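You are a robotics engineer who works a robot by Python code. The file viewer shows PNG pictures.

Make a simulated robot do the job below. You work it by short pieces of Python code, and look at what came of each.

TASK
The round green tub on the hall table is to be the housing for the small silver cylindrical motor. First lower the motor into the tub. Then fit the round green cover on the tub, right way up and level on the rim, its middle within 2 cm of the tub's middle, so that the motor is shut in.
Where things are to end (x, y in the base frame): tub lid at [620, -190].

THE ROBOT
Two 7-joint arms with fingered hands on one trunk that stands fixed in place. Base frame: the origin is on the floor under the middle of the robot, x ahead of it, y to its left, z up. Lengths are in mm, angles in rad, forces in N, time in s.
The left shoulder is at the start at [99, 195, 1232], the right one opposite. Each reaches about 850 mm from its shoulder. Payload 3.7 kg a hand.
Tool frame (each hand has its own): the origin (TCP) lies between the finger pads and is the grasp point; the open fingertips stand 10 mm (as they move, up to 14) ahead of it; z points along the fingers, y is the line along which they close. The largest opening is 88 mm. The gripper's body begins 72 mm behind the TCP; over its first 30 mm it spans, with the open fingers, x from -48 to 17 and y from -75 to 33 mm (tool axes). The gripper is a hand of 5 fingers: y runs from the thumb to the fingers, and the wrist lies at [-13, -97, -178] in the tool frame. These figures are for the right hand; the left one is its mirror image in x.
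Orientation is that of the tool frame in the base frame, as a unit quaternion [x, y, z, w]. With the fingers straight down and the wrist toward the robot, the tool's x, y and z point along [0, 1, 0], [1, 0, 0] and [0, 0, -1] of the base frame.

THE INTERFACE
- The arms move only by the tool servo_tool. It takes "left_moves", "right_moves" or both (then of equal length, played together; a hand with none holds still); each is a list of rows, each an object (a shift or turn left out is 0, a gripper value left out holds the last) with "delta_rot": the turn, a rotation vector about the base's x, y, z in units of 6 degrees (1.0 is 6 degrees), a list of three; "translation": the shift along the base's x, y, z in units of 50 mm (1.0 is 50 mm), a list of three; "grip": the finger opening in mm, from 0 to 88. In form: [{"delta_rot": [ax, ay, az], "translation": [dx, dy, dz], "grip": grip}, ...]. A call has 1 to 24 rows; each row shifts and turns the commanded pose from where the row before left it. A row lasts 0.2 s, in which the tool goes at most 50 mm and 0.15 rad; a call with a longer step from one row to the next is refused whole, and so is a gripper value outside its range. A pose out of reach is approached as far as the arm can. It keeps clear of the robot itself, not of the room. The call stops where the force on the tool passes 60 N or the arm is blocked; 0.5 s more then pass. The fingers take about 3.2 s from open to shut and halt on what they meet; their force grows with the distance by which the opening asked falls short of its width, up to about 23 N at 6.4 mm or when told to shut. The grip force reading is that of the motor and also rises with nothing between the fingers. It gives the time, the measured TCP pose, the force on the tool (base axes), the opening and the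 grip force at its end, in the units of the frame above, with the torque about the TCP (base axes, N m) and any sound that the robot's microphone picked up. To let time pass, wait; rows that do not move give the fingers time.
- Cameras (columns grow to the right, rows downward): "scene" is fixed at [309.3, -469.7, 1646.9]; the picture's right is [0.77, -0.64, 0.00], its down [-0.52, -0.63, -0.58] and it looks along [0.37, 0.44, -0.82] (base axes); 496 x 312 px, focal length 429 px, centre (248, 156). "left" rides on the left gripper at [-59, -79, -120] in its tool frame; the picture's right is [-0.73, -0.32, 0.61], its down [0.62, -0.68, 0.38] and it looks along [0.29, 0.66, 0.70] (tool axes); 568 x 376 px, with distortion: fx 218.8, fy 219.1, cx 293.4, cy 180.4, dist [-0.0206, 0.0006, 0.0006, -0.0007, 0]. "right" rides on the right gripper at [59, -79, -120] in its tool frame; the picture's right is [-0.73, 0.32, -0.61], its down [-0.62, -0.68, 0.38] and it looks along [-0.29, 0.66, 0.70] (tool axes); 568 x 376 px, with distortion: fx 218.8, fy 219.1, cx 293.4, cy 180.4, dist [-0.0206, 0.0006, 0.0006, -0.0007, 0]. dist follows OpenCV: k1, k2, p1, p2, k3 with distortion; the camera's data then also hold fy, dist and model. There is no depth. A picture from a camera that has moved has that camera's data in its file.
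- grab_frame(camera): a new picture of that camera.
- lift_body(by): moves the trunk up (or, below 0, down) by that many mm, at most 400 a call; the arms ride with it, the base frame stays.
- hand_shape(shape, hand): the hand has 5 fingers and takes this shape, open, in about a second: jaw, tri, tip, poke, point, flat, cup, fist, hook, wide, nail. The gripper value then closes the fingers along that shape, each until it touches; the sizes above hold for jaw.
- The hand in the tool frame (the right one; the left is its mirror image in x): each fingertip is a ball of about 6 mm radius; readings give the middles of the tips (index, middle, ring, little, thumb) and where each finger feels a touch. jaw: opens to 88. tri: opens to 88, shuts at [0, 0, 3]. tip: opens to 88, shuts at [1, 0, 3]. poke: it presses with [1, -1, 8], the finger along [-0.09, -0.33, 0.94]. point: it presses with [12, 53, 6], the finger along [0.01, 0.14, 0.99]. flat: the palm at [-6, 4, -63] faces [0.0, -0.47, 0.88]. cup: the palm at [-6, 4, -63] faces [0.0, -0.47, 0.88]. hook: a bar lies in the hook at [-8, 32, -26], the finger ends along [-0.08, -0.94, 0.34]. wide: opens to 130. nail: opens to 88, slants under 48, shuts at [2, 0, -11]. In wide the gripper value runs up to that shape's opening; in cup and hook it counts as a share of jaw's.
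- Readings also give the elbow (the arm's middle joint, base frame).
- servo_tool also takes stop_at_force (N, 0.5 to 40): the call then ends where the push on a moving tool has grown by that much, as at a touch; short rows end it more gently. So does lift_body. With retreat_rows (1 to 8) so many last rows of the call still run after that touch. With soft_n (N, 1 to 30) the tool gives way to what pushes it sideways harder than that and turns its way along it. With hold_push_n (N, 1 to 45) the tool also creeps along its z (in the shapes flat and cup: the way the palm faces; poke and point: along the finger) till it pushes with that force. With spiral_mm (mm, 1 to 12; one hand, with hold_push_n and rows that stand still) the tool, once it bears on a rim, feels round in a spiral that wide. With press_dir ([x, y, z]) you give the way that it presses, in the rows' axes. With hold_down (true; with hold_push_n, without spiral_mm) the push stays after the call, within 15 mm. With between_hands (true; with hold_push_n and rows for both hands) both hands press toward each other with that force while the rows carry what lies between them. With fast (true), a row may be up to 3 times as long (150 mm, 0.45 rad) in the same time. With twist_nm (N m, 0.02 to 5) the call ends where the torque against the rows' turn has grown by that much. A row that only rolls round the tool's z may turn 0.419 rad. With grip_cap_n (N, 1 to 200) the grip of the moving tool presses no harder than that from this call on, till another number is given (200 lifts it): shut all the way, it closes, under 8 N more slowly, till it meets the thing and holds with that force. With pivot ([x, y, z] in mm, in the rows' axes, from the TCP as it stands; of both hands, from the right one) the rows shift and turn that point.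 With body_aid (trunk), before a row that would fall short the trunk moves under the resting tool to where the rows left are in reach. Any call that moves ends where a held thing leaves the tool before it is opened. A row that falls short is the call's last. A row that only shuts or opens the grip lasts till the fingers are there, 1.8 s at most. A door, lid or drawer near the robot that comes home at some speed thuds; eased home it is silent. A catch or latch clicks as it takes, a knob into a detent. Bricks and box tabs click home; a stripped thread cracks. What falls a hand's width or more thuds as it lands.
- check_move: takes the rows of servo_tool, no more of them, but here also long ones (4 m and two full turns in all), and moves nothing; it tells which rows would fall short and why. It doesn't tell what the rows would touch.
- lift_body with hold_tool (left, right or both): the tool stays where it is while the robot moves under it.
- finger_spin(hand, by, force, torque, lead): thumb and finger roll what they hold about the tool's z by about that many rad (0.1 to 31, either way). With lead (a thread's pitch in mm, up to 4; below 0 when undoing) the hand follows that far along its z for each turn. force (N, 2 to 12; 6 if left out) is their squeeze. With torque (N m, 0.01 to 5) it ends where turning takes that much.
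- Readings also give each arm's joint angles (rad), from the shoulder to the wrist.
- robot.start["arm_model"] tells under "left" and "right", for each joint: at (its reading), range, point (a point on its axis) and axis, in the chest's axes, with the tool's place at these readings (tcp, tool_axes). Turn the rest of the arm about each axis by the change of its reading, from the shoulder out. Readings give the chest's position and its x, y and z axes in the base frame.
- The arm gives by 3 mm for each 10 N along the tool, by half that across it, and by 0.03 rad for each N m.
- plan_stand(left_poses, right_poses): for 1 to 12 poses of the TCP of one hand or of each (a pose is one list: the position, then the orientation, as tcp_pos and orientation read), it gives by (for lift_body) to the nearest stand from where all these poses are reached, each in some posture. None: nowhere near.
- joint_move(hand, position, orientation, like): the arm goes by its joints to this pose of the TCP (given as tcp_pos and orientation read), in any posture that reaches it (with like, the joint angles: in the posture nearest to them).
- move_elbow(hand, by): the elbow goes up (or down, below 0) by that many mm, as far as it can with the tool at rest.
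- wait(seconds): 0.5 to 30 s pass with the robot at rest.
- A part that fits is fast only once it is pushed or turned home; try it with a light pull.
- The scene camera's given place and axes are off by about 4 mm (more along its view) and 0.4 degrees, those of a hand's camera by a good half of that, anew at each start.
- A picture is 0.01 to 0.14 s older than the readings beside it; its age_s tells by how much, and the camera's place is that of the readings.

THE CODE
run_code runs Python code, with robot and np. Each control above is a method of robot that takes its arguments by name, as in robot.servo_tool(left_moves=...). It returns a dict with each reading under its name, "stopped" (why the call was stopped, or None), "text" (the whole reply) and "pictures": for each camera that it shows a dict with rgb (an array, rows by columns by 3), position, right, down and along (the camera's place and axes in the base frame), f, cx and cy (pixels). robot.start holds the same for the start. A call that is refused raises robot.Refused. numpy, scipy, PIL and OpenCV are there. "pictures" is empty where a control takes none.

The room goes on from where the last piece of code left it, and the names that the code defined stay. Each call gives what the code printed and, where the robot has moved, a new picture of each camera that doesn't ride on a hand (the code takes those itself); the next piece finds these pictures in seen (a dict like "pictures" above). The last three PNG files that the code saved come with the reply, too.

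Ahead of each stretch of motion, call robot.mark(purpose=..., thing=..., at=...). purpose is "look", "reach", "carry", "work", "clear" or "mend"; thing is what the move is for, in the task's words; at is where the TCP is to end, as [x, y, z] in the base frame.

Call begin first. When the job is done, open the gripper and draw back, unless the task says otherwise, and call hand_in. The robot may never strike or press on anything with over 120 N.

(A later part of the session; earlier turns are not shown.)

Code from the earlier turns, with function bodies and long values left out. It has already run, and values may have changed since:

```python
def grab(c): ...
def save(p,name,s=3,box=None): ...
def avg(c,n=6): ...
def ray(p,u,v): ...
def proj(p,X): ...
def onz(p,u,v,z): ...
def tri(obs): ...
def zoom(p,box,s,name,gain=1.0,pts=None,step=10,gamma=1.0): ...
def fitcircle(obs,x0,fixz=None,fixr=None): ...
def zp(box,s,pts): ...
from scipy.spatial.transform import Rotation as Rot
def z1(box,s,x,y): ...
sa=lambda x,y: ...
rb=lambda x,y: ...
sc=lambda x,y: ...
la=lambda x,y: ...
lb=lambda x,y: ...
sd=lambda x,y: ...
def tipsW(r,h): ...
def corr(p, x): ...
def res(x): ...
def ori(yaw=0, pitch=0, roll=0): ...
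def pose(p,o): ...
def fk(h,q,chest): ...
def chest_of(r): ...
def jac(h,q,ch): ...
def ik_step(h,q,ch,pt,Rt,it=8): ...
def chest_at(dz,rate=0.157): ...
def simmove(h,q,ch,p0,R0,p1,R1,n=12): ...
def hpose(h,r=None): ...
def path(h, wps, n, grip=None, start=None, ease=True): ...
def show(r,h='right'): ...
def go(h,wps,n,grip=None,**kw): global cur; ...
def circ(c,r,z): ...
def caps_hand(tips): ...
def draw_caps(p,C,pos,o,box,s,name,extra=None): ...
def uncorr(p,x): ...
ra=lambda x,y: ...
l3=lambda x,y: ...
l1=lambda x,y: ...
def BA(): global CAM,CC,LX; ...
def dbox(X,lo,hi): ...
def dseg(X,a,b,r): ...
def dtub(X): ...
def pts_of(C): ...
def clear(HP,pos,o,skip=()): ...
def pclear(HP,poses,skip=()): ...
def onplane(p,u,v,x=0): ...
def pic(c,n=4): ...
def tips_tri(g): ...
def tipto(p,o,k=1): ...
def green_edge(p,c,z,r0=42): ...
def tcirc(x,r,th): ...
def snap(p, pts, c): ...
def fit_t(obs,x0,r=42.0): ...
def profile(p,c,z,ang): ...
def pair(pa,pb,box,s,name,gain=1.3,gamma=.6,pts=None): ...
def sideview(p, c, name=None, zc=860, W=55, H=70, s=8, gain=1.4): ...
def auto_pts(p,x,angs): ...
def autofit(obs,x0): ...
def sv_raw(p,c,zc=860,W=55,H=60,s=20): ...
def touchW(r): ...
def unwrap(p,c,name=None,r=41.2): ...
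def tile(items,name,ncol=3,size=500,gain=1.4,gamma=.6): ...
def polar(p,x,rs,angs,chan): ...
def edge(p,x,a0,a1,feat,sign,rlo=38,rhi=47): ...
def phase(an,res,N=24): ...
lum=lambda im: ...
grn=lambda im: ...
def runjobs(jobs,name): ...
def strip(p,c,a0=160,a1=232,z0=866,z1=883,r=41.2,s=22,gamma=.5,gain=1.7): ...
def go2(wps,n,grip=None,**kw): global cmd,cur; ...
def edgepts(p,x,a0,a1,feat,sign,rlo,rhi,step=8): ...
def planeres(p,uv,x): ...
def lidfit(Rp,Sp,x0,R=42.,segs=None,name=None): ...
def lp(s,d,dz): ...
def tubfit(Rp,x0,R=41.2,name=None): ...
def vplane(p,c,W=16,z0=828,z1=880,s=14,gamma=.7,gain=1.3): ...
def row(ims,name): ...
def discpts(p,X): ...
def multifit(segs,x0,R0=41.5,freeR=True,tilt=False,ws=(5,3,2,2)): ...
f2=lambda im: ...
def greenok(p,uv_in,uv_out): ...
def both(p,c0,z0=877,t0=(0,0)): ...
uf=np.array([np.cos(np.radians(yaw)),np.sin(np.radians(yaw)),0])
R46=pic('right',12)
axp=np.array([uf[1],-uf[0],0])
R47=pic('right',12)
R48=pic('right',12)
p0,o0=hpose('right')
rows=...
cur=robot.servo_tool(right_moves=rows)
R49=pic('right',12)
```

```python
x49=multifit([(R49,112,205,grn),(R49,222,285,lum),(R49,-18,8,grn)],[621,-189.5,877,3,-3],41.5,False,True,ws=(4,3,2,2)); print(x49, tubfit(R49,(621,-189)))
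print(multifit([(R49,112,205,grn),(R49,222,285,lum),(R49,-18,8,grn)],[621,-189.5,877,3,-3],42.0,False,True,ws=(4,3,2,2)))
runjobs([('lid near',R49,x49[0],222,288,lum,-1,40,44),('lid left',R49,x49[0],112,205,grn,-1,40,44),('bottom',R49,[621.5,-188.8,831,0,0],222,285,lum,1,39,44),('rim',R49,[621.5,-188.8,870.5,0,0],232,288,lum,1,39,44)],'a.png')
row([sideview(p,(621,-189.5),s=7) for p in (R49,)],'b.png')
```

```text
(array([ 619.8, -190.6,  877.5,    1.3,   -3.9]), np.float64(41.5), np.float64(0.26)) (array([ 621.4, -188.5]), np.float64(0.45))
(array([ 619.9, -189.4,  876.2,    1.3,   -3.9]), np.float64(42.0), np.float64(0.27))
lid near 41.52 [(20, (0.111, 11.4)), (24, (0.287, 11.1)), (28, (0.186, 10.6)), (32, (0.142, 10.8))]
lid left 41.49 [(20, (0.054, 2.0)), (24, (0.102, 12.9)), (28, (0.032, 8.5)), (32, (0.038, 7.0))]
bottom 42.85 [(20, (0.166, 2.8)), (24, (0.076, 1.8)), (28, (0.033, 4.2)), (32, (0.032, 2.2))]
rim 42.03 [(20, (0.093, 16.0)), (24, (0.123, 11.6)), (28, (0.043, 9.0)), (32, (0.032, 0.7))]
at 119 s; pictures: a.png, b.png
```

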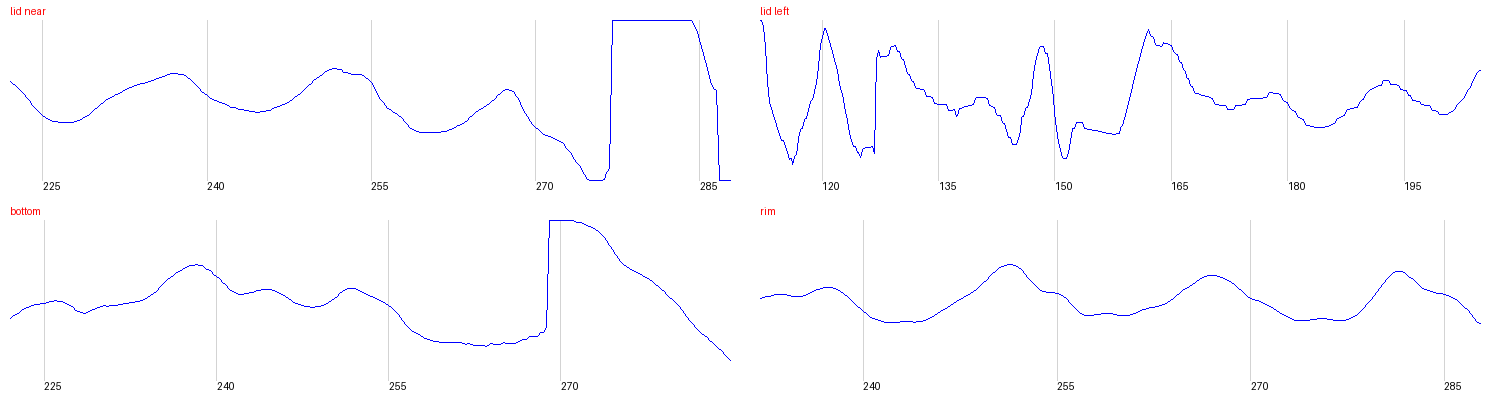

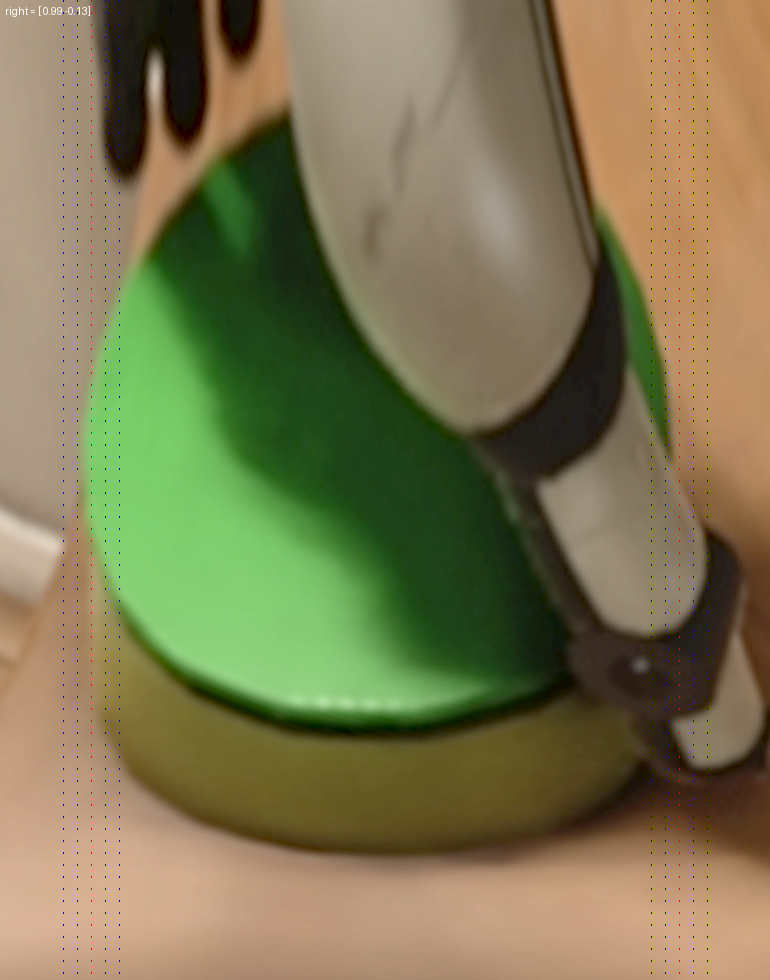

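```python
TC=np.array([620,-189.7]); p0,o0=hpose('right'); cmd=[p0,o0]
pG=np.array([618,-193.5,878.]); 
robot.mark(purpose='reach',thing='round green cover',at=[float(v) for v in pG])
rows,_=path('right',[(pG,o0)],4,100)
cur=robot.servo_tool(right_moves=rows+[{'grip':70},{'grip':70},{'grip':70},{'grip':70}],grip_cap_n=6); show(cur); print(touchW(cur)); print(tipsW(cur,'right').round(1))
R50=pic('right',12)
tile([(n,(620,-189,862),65) for n in ['R49','R50']],'b.png',2,800,gain=1.5)
x50=multifit([(R50,150,205,grn),(R50,222,280,lum),(R50,-15,15,grn)],[620,-190,877,1,-3],41.5,False,True,ws=(4,3,2,2)); print(x50, tubfit(R50,(621,-189)))
```

```text
time: 121.1
right_tcp_pos: [617.1, -192.7, 877.9]
right_orientation: [-0.308, 0.951, -0.006, 0.003]
right_wrist_force: [0.3, 0.5, 2.4]
right_mean force: [-0.17, -0.12, 1.15]
right_wrist_torque: [-0.08, -0.04, -0.01]
right_finger_gap: 80.0
right_gripper_force: 5.9
right_shape: wide
right_fingertips: [[5.9, 42.3, 3.4], [-8.6, 44.4, 2.6], [-24.2, 41.1, 0.1], [-36.0, 36.8, -11.1], [-0.2, -49.1, 2.4]]
right_touch: [[5.4, 39.3, 2.4], [-8.5, 39.2, 3.4], [-21.7, 37.0, 3.6], -, [0.6, -43.2, -2.3]]
right_joint angles: [1.265, 0.527, -0.948, 1.025, 1.628, -1.752, -1.789]
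right_elbow: [385.5, -342.5, 1065.0]
right joints allow a turn about the tool's z of: [3.316, -1.396]
trunk travel left (down, up): [-225.0, 191.0]
chest position: [98.5, -0.8, 1209.5]
chest axes: [[0.9731, 0.0, -0.2302], [0.0, 1.0, -0.0001], [0.2302, 0.0001, 0.9731]]
stops so far: 1
[(39.7, 875.0), (38.7, 874.0), (40.3, 873.9), (44.1, 880.8)]
[[ 587.6 -161.9  873.9]
 [ 598.1 -151.7  874.7]
 [ 612.6 -145.2  877.3]
 [ 624.6 -141.7  888.6]
 [ 646.1 -232.4  876.2]]
(array([ 621.1, -191.7,  878.3,    1.3,   -3.1]), np.float64(41.5), np.float64(0.13)) (array([ 623.1, -189.7]), np.float64(0.5))
at 121 s; pictures: scene, b.png
```

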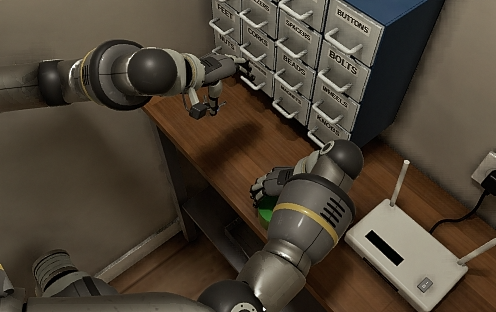

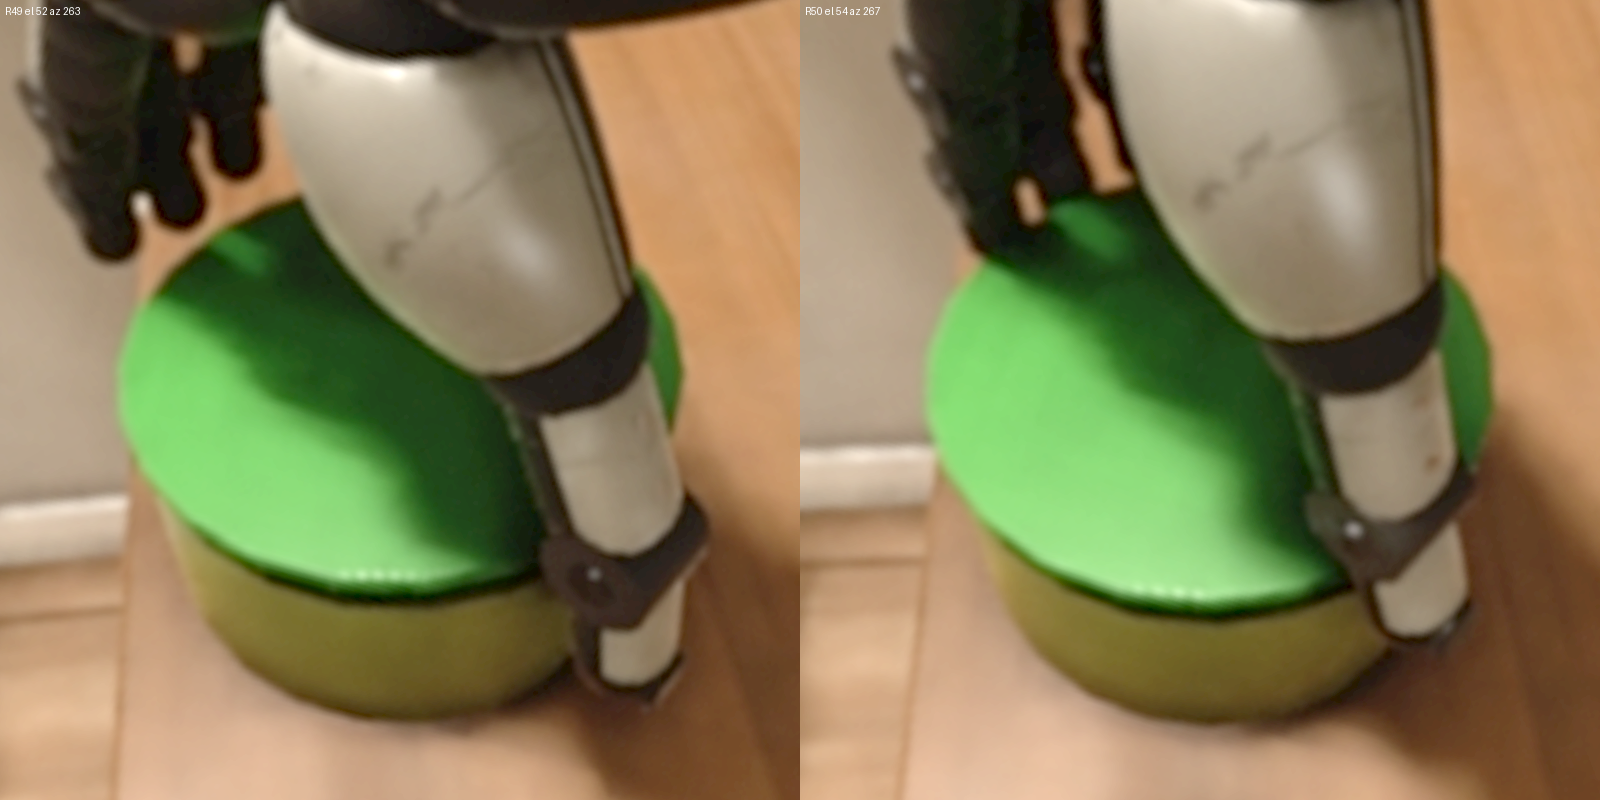

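```python
p0,o0=hpose('right'); cmd=[p0,o0]; C=np.array([621.4,-191.6,877.5]); TC=C[:2]; pS,oS=p0,o0
def lp(yaw,d=(0,0,0),rv=(0,0,0)):
    dR=Rot.from_rotvec(rv)*Rot.from_euler('z',yaw,degrees=True); return (C+dR.apply(pS-C)+np.array(d,float),dR*oS)
robot.mark(purpose='work',thing='round green cover',at=[float(v) for v in lp(-15,(-1,2,-3))[0]])
go2([lp(-0.3,(0.1,-.3,4.0)),lp(-8,(0.2,-.5,4.5))],6); print(touchW(cur))
R51=pic('right',16)
x51=multifit([(R51,150,200,grn),(R51,215,275,lum),(R51,-22,8,grn)],[621.4,-192,882,1,-3],41.5,False,True,ws=(4,3,2,2)); t51=tubfit(R51,(622,-190)); print(x51,t51)
runjobs([('lid near 50',R50,x50[0],222,278,lum,-1,40,43),('rim 50',R50,[622,-190.5,870.5,0,0],232,285,lum,1,39,44),('lid near',R51,x51[0],215,275,lum,-1,40,43),('rim',R51,[622,-190.5,870.5,0,0],222,282,lum,1,39,44)],'a.png')
tile([(n,(620,-189,862),65) for n in ['R50','R51']],'b.png',2,800,gain=1.5)
```

```text
time: 122.7
right_tcp_pos: [618.1, -191.3, 882.0]
right_orientation: [-0.24, 0.971, -0.008, 0.001]
right_wrist_force: [-0.2, 1.4, -0.4]
right_wrist_torque: [0.04, -0.01, -0.01]
right_finger_gap: 78.4
right_gripper_force: 6.1
right_fingertips: [[5.3, 42.7, 2.8], [-9.7, 44.1, 2.5], [-22.5, 39.7, 0.0], [-36.0, 36.8, -11.1], [-0.1, -47.8, 2.2]]
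right_touch: [[4.1, 39.2, 2.5], [-9.4, 40.1, 3.2], [-22.0, 37.1, 4.3], -, [1.0, -42.8, 0.0]]
right_elbow: [375.3, -350.7, 1063.3]
stops so far: 1 None
[(41.5, 878.9), (42.4, 878.1), (43.3, 877.1), (41.2, 882.7)]
(array([ 619.7, -192.4,  881.3,   -3.5,   -3.7]), np.float64(41.5), np.float64(0.11)) (array([ 616.9, -190.5]), np.float64(0.75))
lid near 50 41.46 [(20, (0.073, 1.2)), (24, (0.099, 11.8)), (28, (0.049, 6.4)), (32, (0.021, 9.1))]
rim 50 41.44 [(20, (0.092, 17.4)), (24, (0.116, 12.2)), (28, (0.059, 8.7)), (32, (0.011, 1.5))]
lid near 41.33 [(20, (0.067, 10.0)), (24, (0.093, 4.5)), (28, (0.057, 12.5)), (32, (0.034, 6.2))]
rim 40.93 [(20, (0.096, 6.2)), (24, (0.075, 1.9)), (28, (0.012, 12.3)), (32, (0.01, 6.5))]
at 123 s; pictures: scene, a.png, b.png
```

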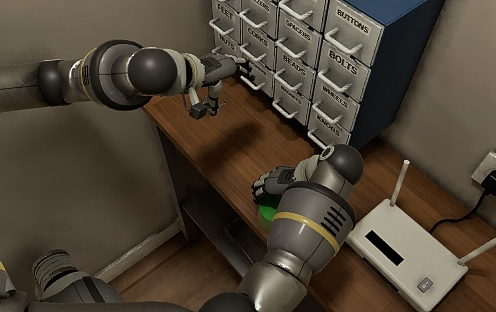

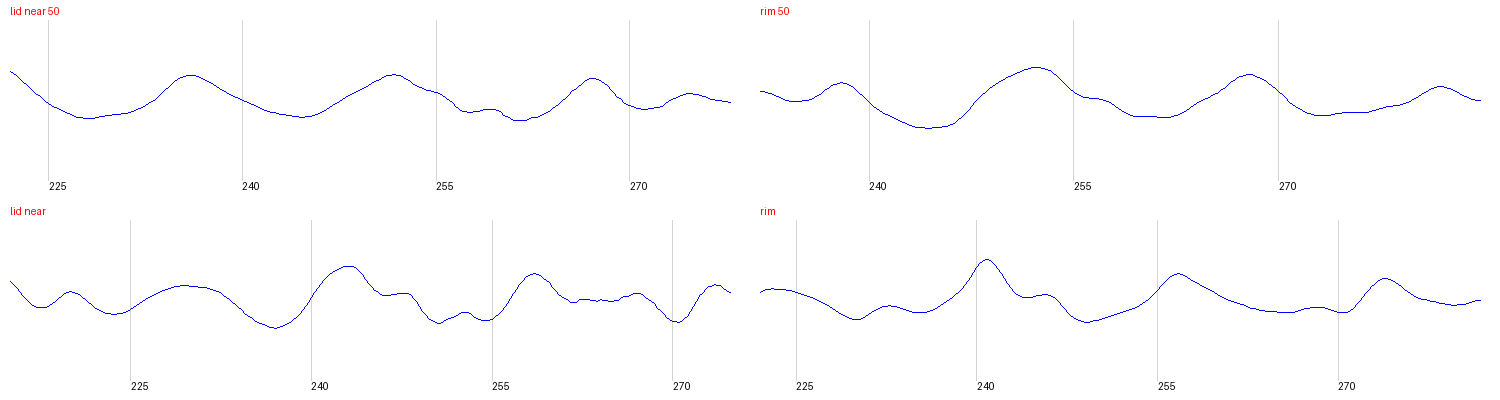

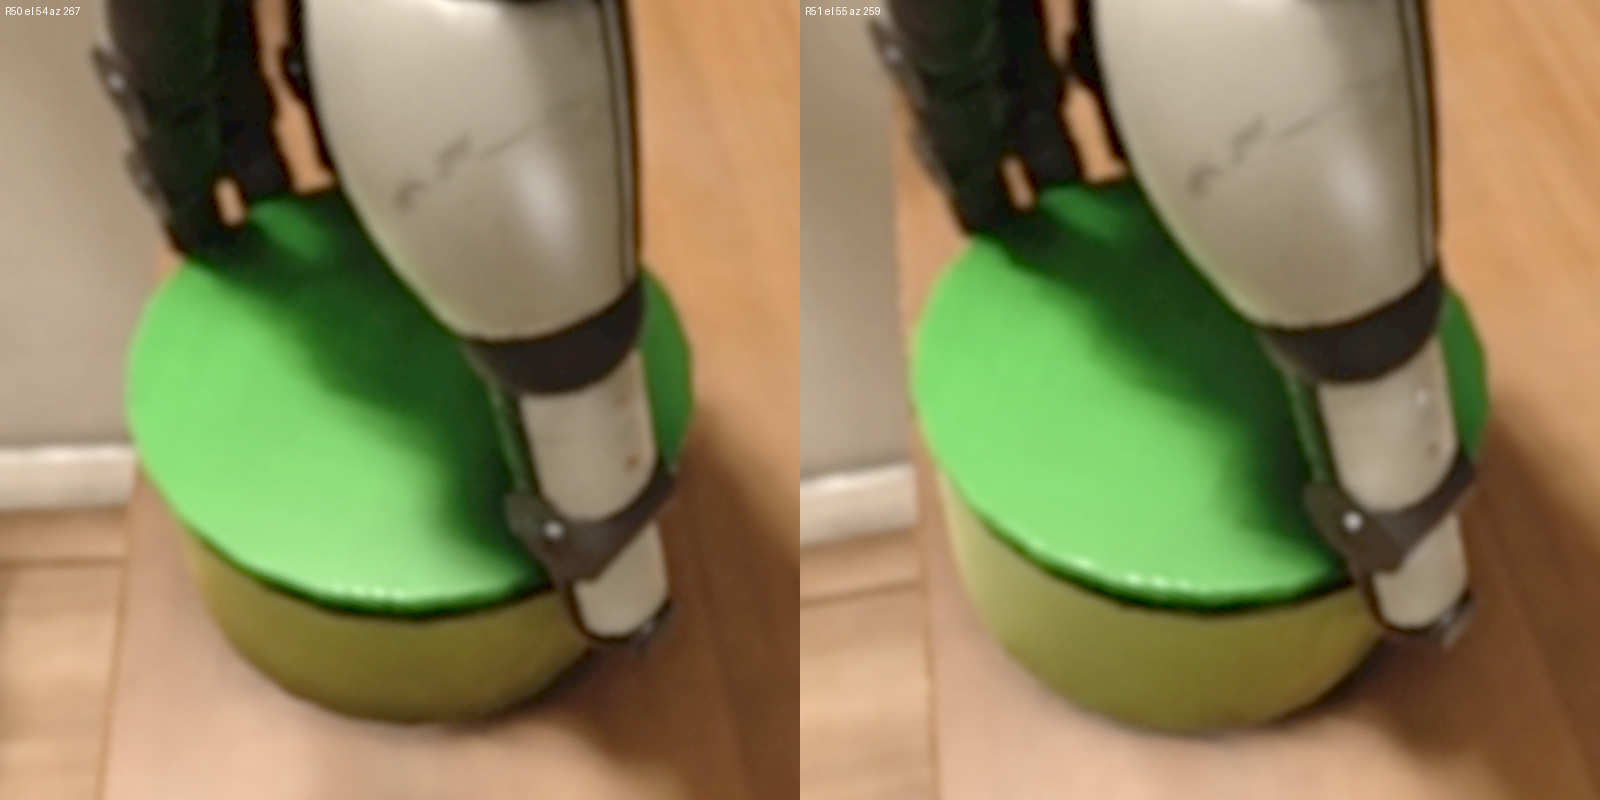

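```python
p0,o0=hpose('right')
oP=ori(104,0,0); pP=np.array([620.5,-191.5,897])+25*np.array([np.cos(np.radians(282)),np.sin(np.radians(282)),0])+3*oP.apply([1,0,0])
robot.mark(purpose='carry',thing='round green cover',at=[float(v) for v in p0+[0,0,-5]])
rows=[{'translation':[0,0,d/50]} for d in (-1,-1.6,-1.4,-0.8)]+[{'grip':94} for _ in range(2)]
cur=robot.servo_tool(right_moves=rows); show(cur); print(touchW(cur))
R52=pic('right',12)
x52=multifit([(R52,150,200,grn),(R52,215,278,lum)],[621,-191.5,877,1,-3],41.5,False,True,ws=(4,3,2,2)); print(x52,tubfit(R52,(621,-190)))
tile([(n,(620,-189,862),65) for n in ['R51','R52']],'b.png',2,800,gain=1.5)
```

```text
time: 125.2
right_tcp_pos: [618.1, -192.8, 876.4]
right_orientation: [-0.241, 0.97, -0.008, 0.001]
right_wrist_force: [-0.8, -0.2, -0.2]
right_mean force: [0.07, 0.44, -0.07]
right_wrist_torque: [-0.05, 0.01, -0.02]
right_finger_gap: 94.0
right_gripper_force: 0.0
right_shape: wide
right_fingertips: [[5.7, 51.7, 1.5], [-8.3, 52.5, 1.5], [-22.3, 53.3, -1.1], [-35.8, 49.8, -17.5], [-0.7, -53.7, -0.3]]
right_joint angles: [1.229, 0.562, -0.913, 1.087, 1.628, -1.681, -1.658]
right_elbow: [374.4, -353.0, 1060.7]
right joints allow a turn about the tool's z of: [3.142, -1.396]
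trunk travel left (down, up): [-225.0, 191.0]
chest position: [98.7, -0.9, 1209.5]
chest axes: [[0.9731, 0.0, -0.2305], [0.0, 1.0, 0.0], [0.2305, 0.0, 0.9731]]
stops so far: 1
[]
(array([ 6.199e+02, -1.929e+02,  8.772e+02,  8.000e-01, -3.500e+00]), np.float64(41.5), np.float64(0.12)) (array([ 621.3, -191.1]), np.float64(0.43))
at 125 s; pictures: scene, b.png
```

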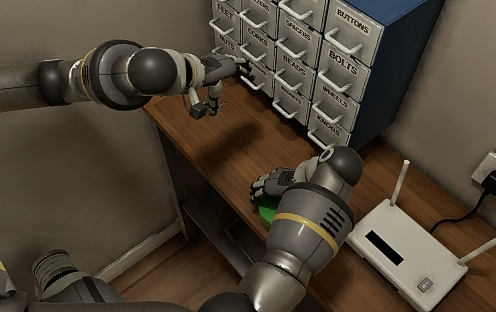

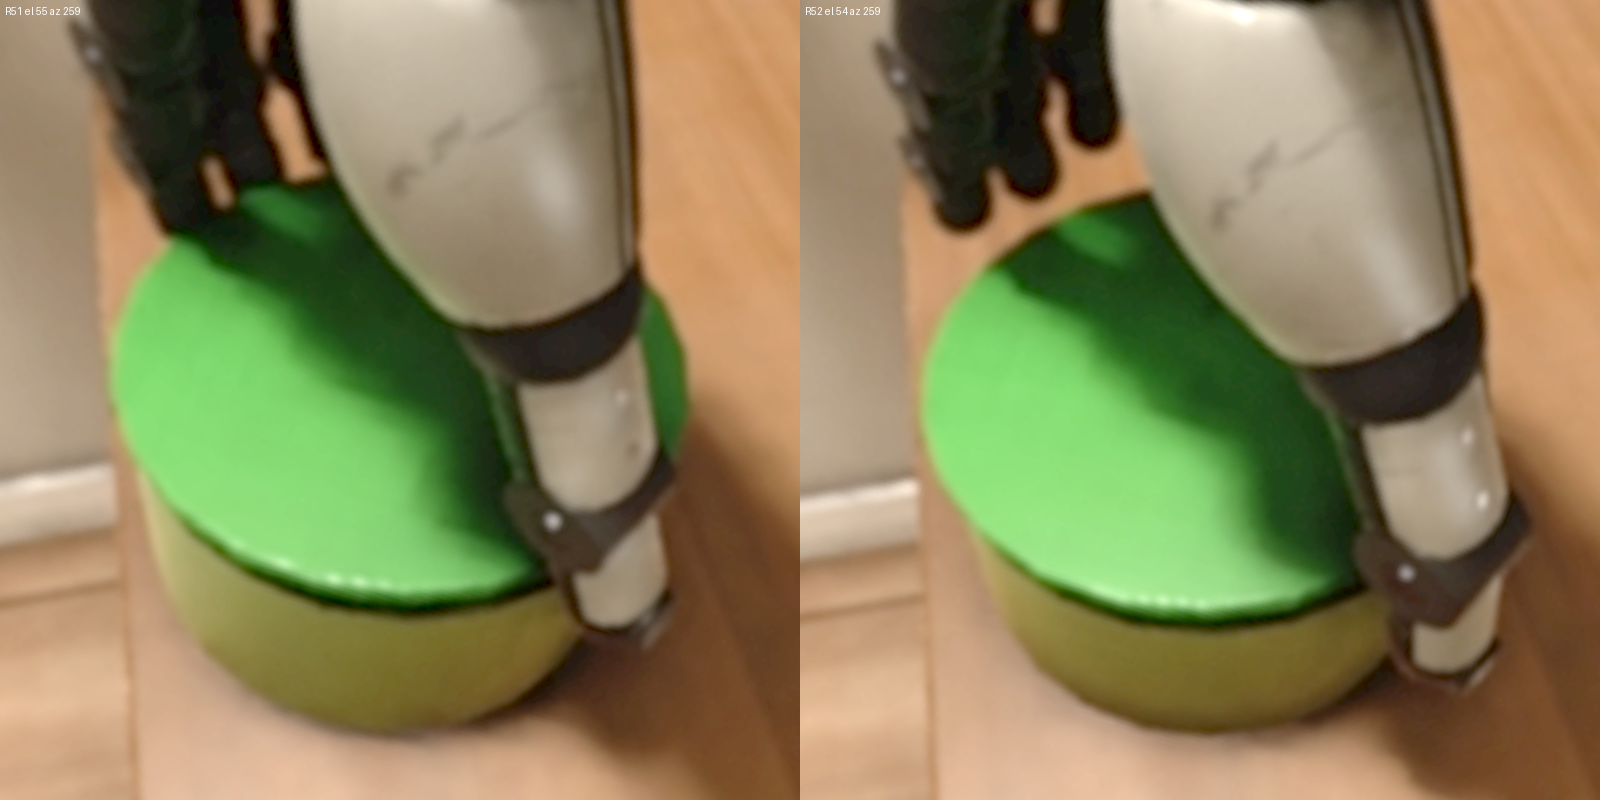

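```python
p0,o0=hpose('right'); TC=np.array([620.3,-192.5])
oP=ori(103,0,0); pP=np.r_[TC,893]+25*np.array([np.cos(np.radians(283)),np.sin(np.radians(283)),0])+3*oP.apply([1,0,0])
robot.mark(purpose='reach',thing='round green cover',at=[float(v) for v in pP])
rows,poses=path('right',[(p0+[0,-1,19],o0),((p0+pP)/2*[1,1,0]+[0,0,898],ori(110,0,0)),(pP,oP)],12,ease=False)
for r_,(p,o) in zip(rows[1:],poses): 
    if p[2]>892: r_['grip']=0
print([(p.round(0).tolist(),r_.get('grip')) for r_,(p,o) in zip(rows,poses)])
cur=robot.servo_tool(right_moves=rows+[{'grip':0}],grip_cap_n=15); show(cur); print(touchW(cur)); print(tipsW(cur,'right').round(1))
R53=pic('right',12); S53=pic('scene',4)
tile([(n,(620,-192,862),65) for n in ['R52','R53']],'b.png',2,800,gain=1.5)
print(both(R53,TC,877,(1,-3)))
```

```text
[([618.0, -193.0, 885.0], None), ([618.0, -193.0, 892.0], None), ([618.0, -194.0, 895.0], 0), ([618.0, -195.0, 896.0], 0), ([619.0, -197.0, 897.0], 0), ([619.0, -200.0, 898.0], 0), ([620.0, -203.0, 898.0], 0), ([621.0, -206.0, 898.0], 0), ([621.0, -209.0, 897.0], 0), ([622.0, -212.0, 896.0], 0), ([622.0, -215.0, 895.0], 0), ([623.0, -218.0, 893.0], 0)]
time: 128.3
right_tcp_pos: [623.6, -218.3, 892.7]
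right_orientation: [-0.114, 0.994, 0.001, 0.001]
right_wrist_force: [-0.7, 0.3, -0.4]
right_wrist_torque: [0.0, -0.02, -0.01]
right_finger_gap: 54.5
right_gripper_force: 0.1
right_shape: wide
right_fingertips: [[5.1, 17.4, 2.7], [-9.2, 14.3, 2.2], [-22.5, 17.2, -0.6], [-35.6, 14.1, -10.1], [-0.4, -51.9, 0.7]]
right_joint angles: [1.196, 0.66, -0.86, 1.171, 1.667, -1.573, -1.454]
right_elbow: [356.9, -379.5, 1063.0]
right joints allow a turn about the tool's z of: [4.014, -1.745]
trunk travel left (down, up): [-225.0, 191.0]
chest position: [98.5, -0.9, 1209.8]
chest axes: [[0.9733, 0.0, -0.2296], [0.0, 1.0, 0.0], [0.2296, 0.0, 0.9733]]
stops so far: 1
[]
[[ 614.7 -202.5  890. ]
 [ 629.3 -202.3  890.5]
 [ 641.6 -196.5  893.4]
 [ 655.1 -196.5  902.9]
 [ 635.7 -268.8  891.9]]
(array([ 620.5, -192. ,  877. ,    1. ,   -3.6]), 106, np.float64(0.12), array([ 621.5, -190.1]), np.float64(0.29), 'zc 874.5')
at 131 s; pictures: scene, b.png
```

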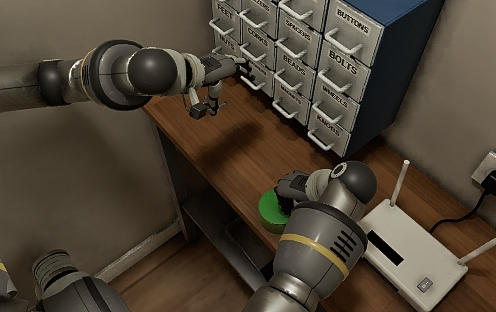

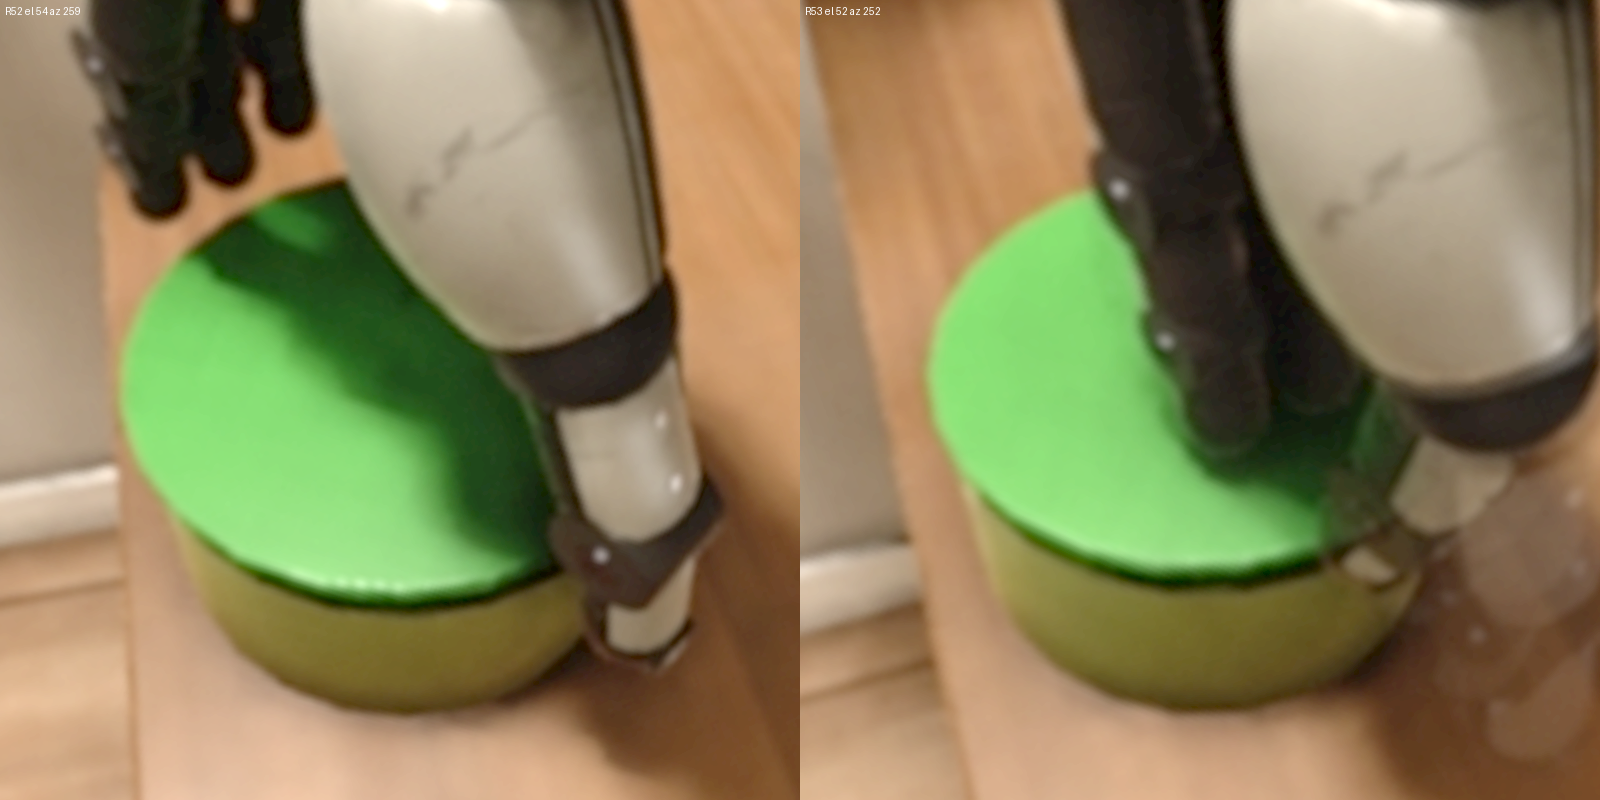

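```python
r=robot.grab_frame(camera='right'); print(r['text'][:1500])
R53=pic('right',12); S53=pic('scene',8)
tile([(n,(620,-192,862),65) for n in ['R53','S53']],'b.png',2,800,gain=1.5)
sg=lambda p:[(p,100,195,grn),(p,205,272,lum)]
print(multifit(sg(R53),[620.5,-192,877,1,-3.5],41.5,False,True,ws=(3,2,2)))
```

```text
taken
(array([ 620.4, -192.3,  877.5,    1.3,   -3.6]), np.float64(41.5), np.float64(0.14))
at 131 s; pictures: b.png
```

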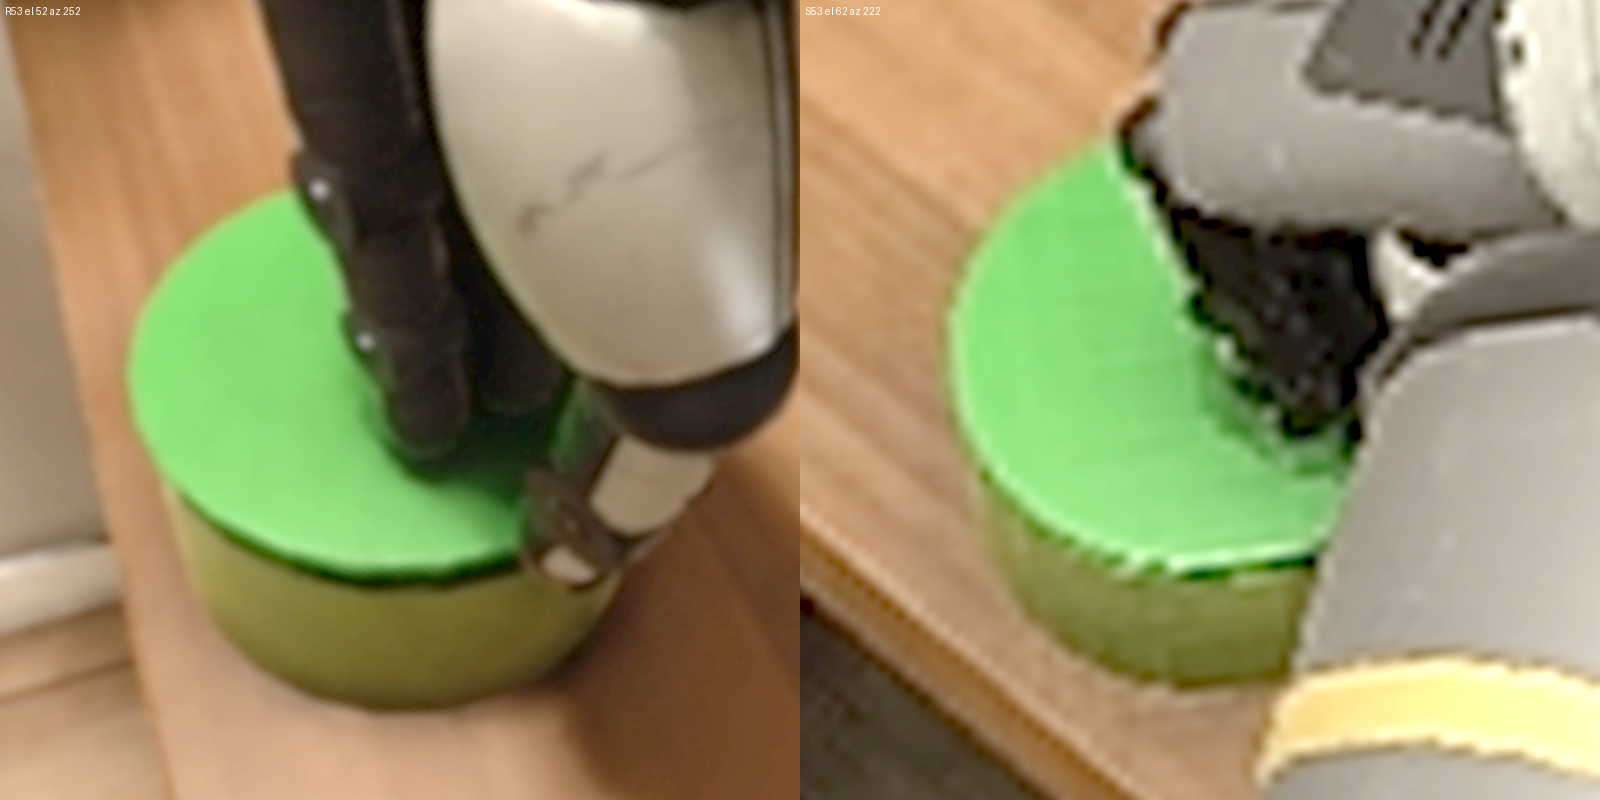

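```python
uf=np.array([np.cos(np.radians(103)),np.sin(np.radians(103)),0])
cur=robot.servo_tool(right_moves=[{'translation':[float(v) for v in (uf*0.7+[0,0,-.4])/50],'grip':0} for _ in range(3)]); show(cur); print(touchW(cur)); X=tipsW(cur,'right'); print(X.round(1),np.linalg.norm(X[:,:2]-TC,axis=1))
```

```text
time: 131.7
right_tcp_pos: [622.6, -214.6, 892.6]
right_orientation: [-0.115, 0.993, 0.001, 0.001]
right_wrist_force: [0.1, 0.8, 0.8]
right_wrist_torque: [0.01, 0.02, 0.01]
right_finger_gap: 0.2
right_gripper_force: 3.2
right_shape: wide
right_fingertips: [[4.4, 2.3, 3.1], [-9.8, 1.0, 3.2], [-22.8, 3.1, -0.3], [-36.0, 3.7, -10.4], [-1.1, -3.7, 2.7]]
right_joint angles: [1.194, 0.658, -0.862, 1.173, 1.665, -1.571, -1.452]
right_elbow: [358.9, -379.6, 1062.7]
right joints allow a turn about the tool's z of: [4.014, -1.745]
trunk travel left (down, up): [-225.0, 191.0]
chest position: [98.5, -0.9, 1209.8]
chest axes: [[0.9733, 0.0, -0.2296], [0.0, 1.0, 0.0], [0.2296, 0.0, 0.9733]]
stops so far: 1
[]
[[ 617.8 -213.4  889.5]
 [ 631.9 -211.4  889.4]
 [ 644.1 -206.4  893. ]
 [ 656.8 -202.8  903.1]
 [ 624.5 -217.9  889.9]] [21.00936899 22.16770606 27.53660736 37.90730923 25.79244115]
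at 132 s; pictures: scene
```

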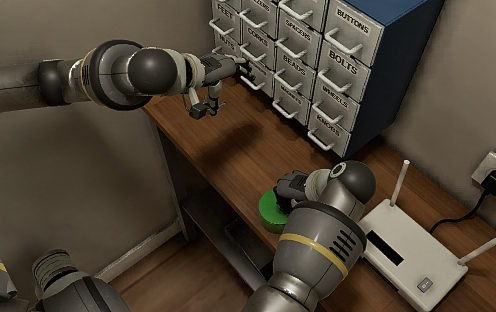

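```python
p0,o0=hpose('right')
robot.mark(purpose='work',thing='round green cover',at=[float(v) for v in p0-4*uf+[0,0,-8]])
rows=[{'translation':[float(v) for v in (-uf*2+[-.5,0,-1])/50]} for _ in range(2)]+[{} for _ in range(5)]
cur=robot.servo_tool(right_moves=rows,hold_push_n=15,press_dir=[0,0,-1]); show(cur); print(touchW(cur))
R54=pic('right',12); S54=pic('scene',8)
tile([(n,(620,-192,862),60) for n in ['R53','R54','S53','S54']],'b.png',2,640,gain=1.5)
print(multifit(sg(R54),[620.5,-192,877,1,-2.5],41.5,False,True,ws=(4,3,2,2)))
```

```text
time: 133.6
right_tcp_pos: [622.5, -218.5, 888.0]
right_orientation: [-0.113, 0.994, 0.002, 0.003]
right_wrist_force: [-0.1, 1.4, 14.0]
right_mean force: [-0.46, 1.51, 15.0]
right_wrist_torque: [0.0, 0.07, -0.03]
right_finger_gap: 0.2
right_gripper_force: 3.1
right_shape: wide
right_fingertips: [[6.3, -0.9, 1.6], [-10.3, -0.2, 2.1], [-22.8, 3.1, -0.3], [-36.0, 3.7, -10.4], [-2.6, 1.6, 0.0]]
right_joint angles: [1.187, 0.654, -0.857, 1.155, 1.663, -1.566, -1.473]
right_elbow: [357.0, -376.8, 1061.9]
right joints allow a turn about the tool's z of: [2.967, -1.571]
trunk travel left (down, up): [-225.0, 191.0]
chest position: [97.1, 1.3, 1209.3]
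chest axes: [[0.9736, -0.0001, -0.2282], [0.0, 1.0, -0.0004], [0.2282, 0.0004, 0.9736]]
stops so far: 1
[]
(array([ 620. , -195.1,  878.2,    1.2,   -3.2]), np.float64(41.5), np.float64(0.14))
at 134 s; pictures: scene, b.png
```

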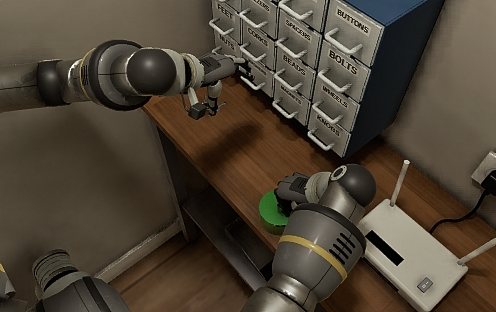

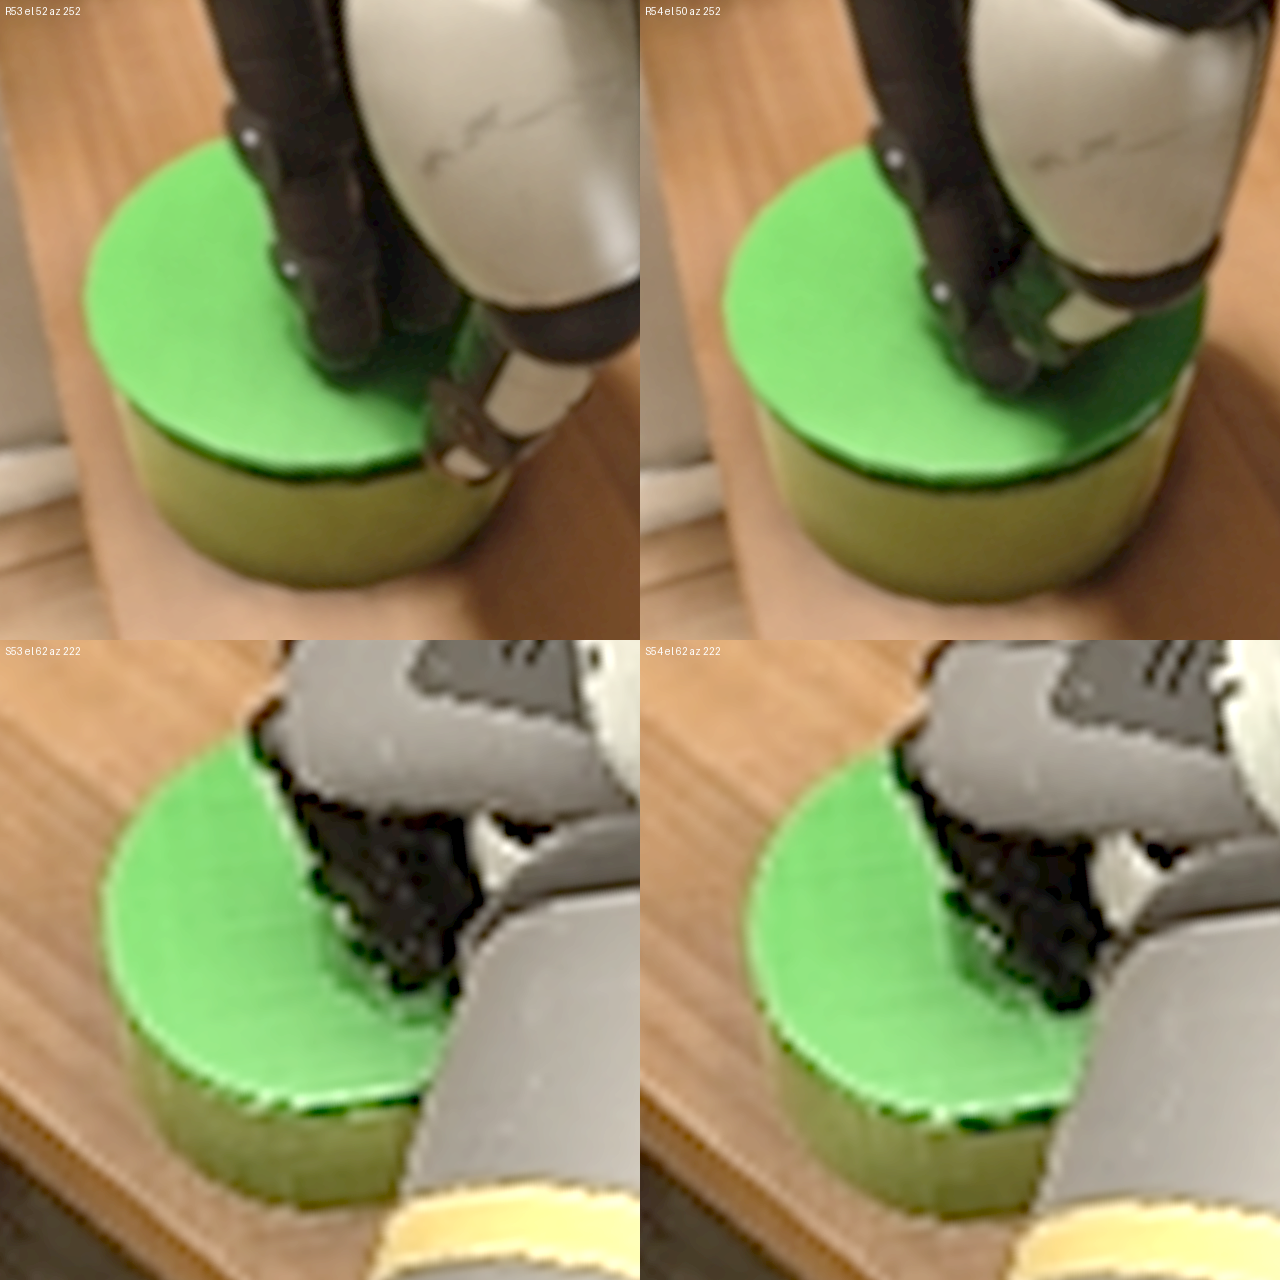

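```python
cur=robot.servo_tool(right_moves=[{} for _ in range(9)],hold_push_n=44,press_dir=[0,0,-1]); show(cur); print(touchW(cur))
R55=pic('right',12); S55=pic('scene',8)
tile([(n,(620,-194,862),60) for n in ['R54','R55','S54','S55']],'b.png',2,640,gain=1.5)
sg2=lambda p:[(p,103,195,grn),(p,205,278,lum),(p,312,335,grn)]
print(multifit(sg2(R54),[620.5,-194,877,1,-2.5],41.5,False,True,ws=(4,3,2,2)))
print(multifit(sg2(R55),[620.5,-194,877,1,-2.5],41.5,False,True,ws=(4,3,2,2)),tubfit(R55,(620,-194)))
```

```text
time: 135.9
right_tcp_pos: [624.7, -213.5, 886.0]
right_orientation: [-0.114, 0.993, 0.007, 0.011]
right_wrist_force: [-3.4, 4.8, 43.8]
right_mean force: [-2.8, 2.98, 38.79]
right_wrist_torque: [-0.16, 0.08, -0.07]
right_finger_gap: 0.2
right_gripper_force: 14.7
right_shape: wide
right_fingertips: [[5.6, -6.5, -0.2], [-9.3, -0.7, 1.2], [-22.8, 3.1, -0.3], [-36.0, 3.7, -10.4], [-0.6, 1.4, -0.6]]
right_touch: [[4.9, -4.2, 4.3], [-6.4, -2.0, 2.6], -, -, -]
right_joint angles: [1.183, 0.642, -0.852, 1.141, 1.658, -1.553, -1.489]
right_elbow: [357.0, -374.0, 1059.1]
right joints allow a turn about the tool's z of: [2.967, -1.571]
trunk travel left (down, up): [-225.0, 191.0]
chest position: [96.0, 2.4, 1210.3]
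chest axes: [[0.9741, -0.0004, -0.2259], [0.0, 1.0, -0.0019], [0.2259, 0.0018, 0.9741]]
stops so far: 1
[(26.1, 881.5), (24.2, 883.5)]
(array([ 6.201e+02, -1.951e+02,  8.780e+02,  7.000e-01, -3.100e+00]), np.float64(41.5), np.float64(0.24))
(array([ 6.197e+02, -1.938e+02,  8.765e+02,  7.000e-01, -3.100e+00]), np.float64(41.5), np.float64(0.23)) (array([ 620.9, -192.2]), np.float64(0.24))
at 136 s; pictures: scene, b.png
```

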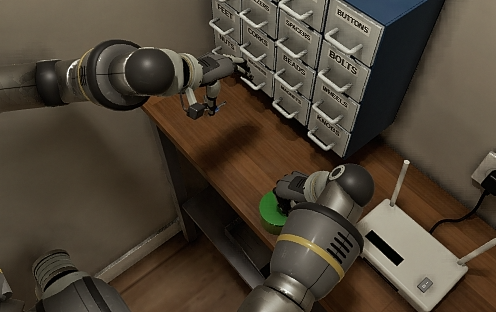

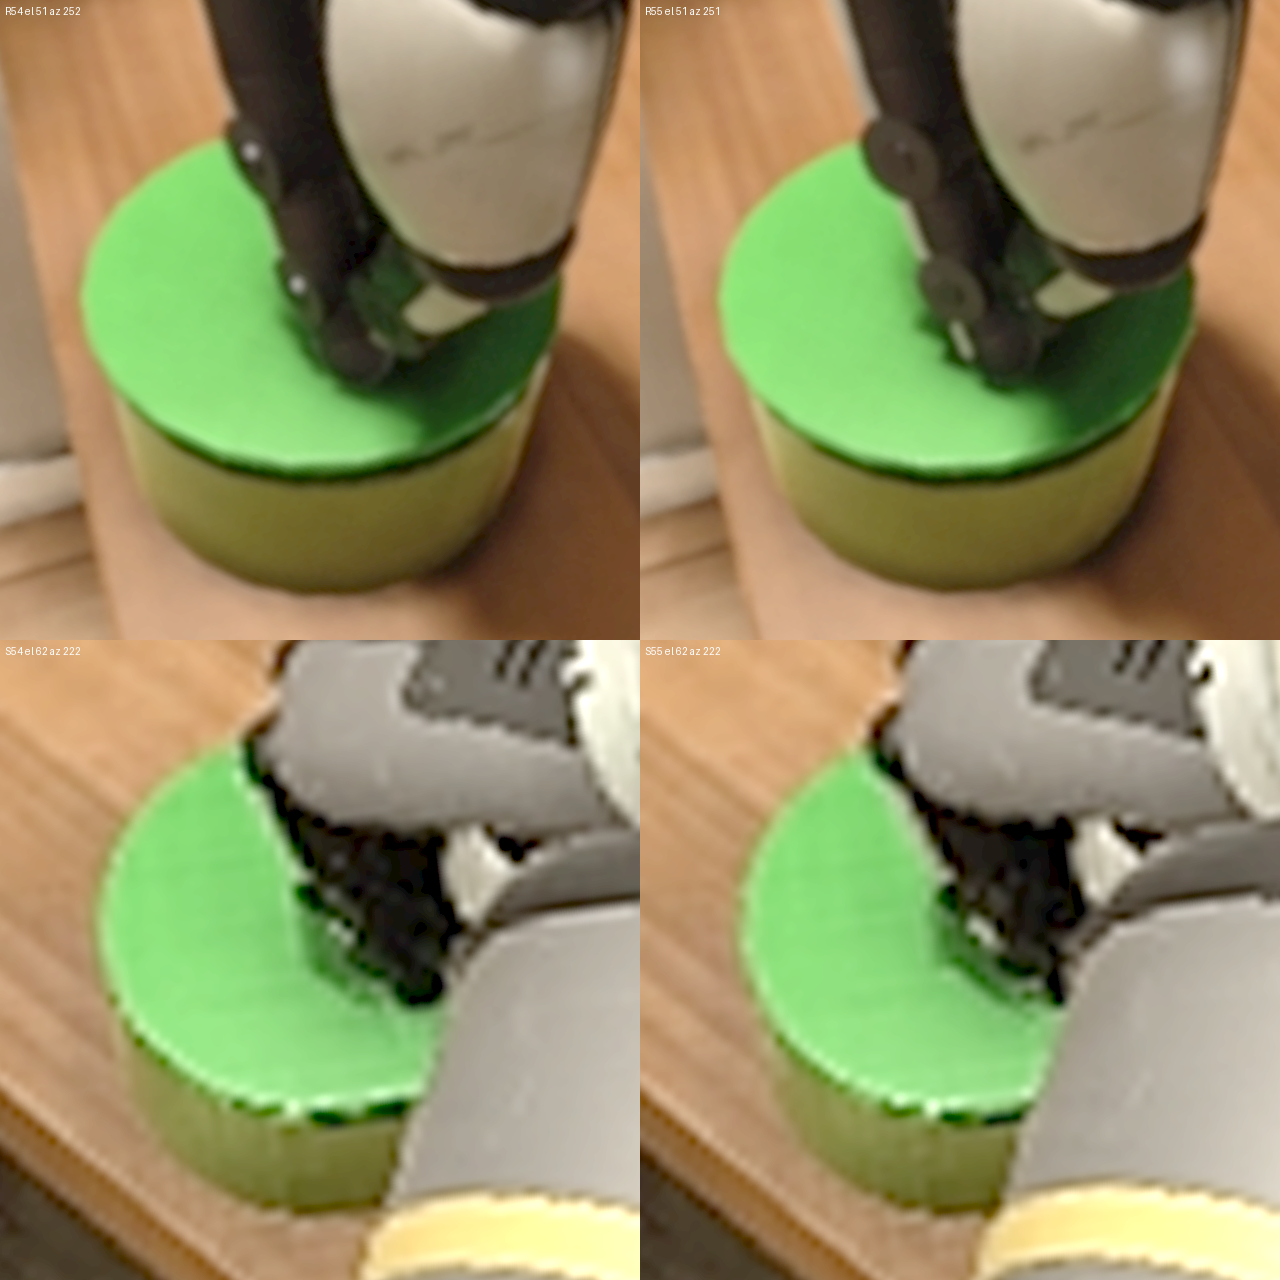

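```python
cur=robot.servo_tool(right_moves=[{'translation':[0,-0.25/50,-1.2/50]} for _ in range(3)]+[{},{}]); show(cur); print(cur['stopped'])
R56=pic('right',12); S56=pic('scene',8)
tile([(n,(620,-194,862),60) for n in ['R55','R56','S55','S56']],'b.png',2,640,gain=1.5)
print(multifit(sg2(R56),[620.5,-194,877,1,-2.5],41.5,False,True,ws=(4,3,2,2)),tubfit(R56,(620,-194)))
```

```text
time: 137.0
right_tcp_pos: [624.7, -213.3, 885.7]
right_orientation: [-0.115, 0.993, 0.008, 0.012]
right_wrist_force: [-1.5, 4.6, 48.0]
right_mean force: [-1.51, 4.99, 47.16]
right_wrist_torque: [-0.08, 0.04, -0.02]
right_finger_gap: 0.2
right_gripper_force: 15.0
right_shape: wide
right_fingertips: [[5.6, -6.5, -0.2], [-9.3, -0.7, 1.2], [-22.8, 3.1, -0.3], [-36.0, 3.7, -10.4], [-0.6, 1.4, -0.6]]
right_touch: [[2.6, -2.8, 3.5], [-5.9, -2.0, 4.0], -, -, -]
right_joint angles: [1.182, 0.642, -0.85, 1.141, 1.658, -1.552, -1.492]
right_elbow: [355.5, -372.9, 1057.1]
right joints allow a turn about the tool's z of: [4.189, -1.571]
trunk travel left (down, up): [-225.0, 191.0]
chest position: [95.5, 2.3, 1210.4]
chest axes: [[0.9743, -0.0004, -0.2253], [0.0, 1.0, -0.0017], [0.2254, 0.0017, 0.9743]]
stops so far: 1
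None
(array([ 6.205e+02, -1.954e+02,  8.781e+02,  2.000e-01, -3.100e+00]), np.float64(41.5), np.float64(0.22)) (array([ 621.9, -192.9]), np.float64(0.28))
at 137 s; pictures: scene, b.png
```

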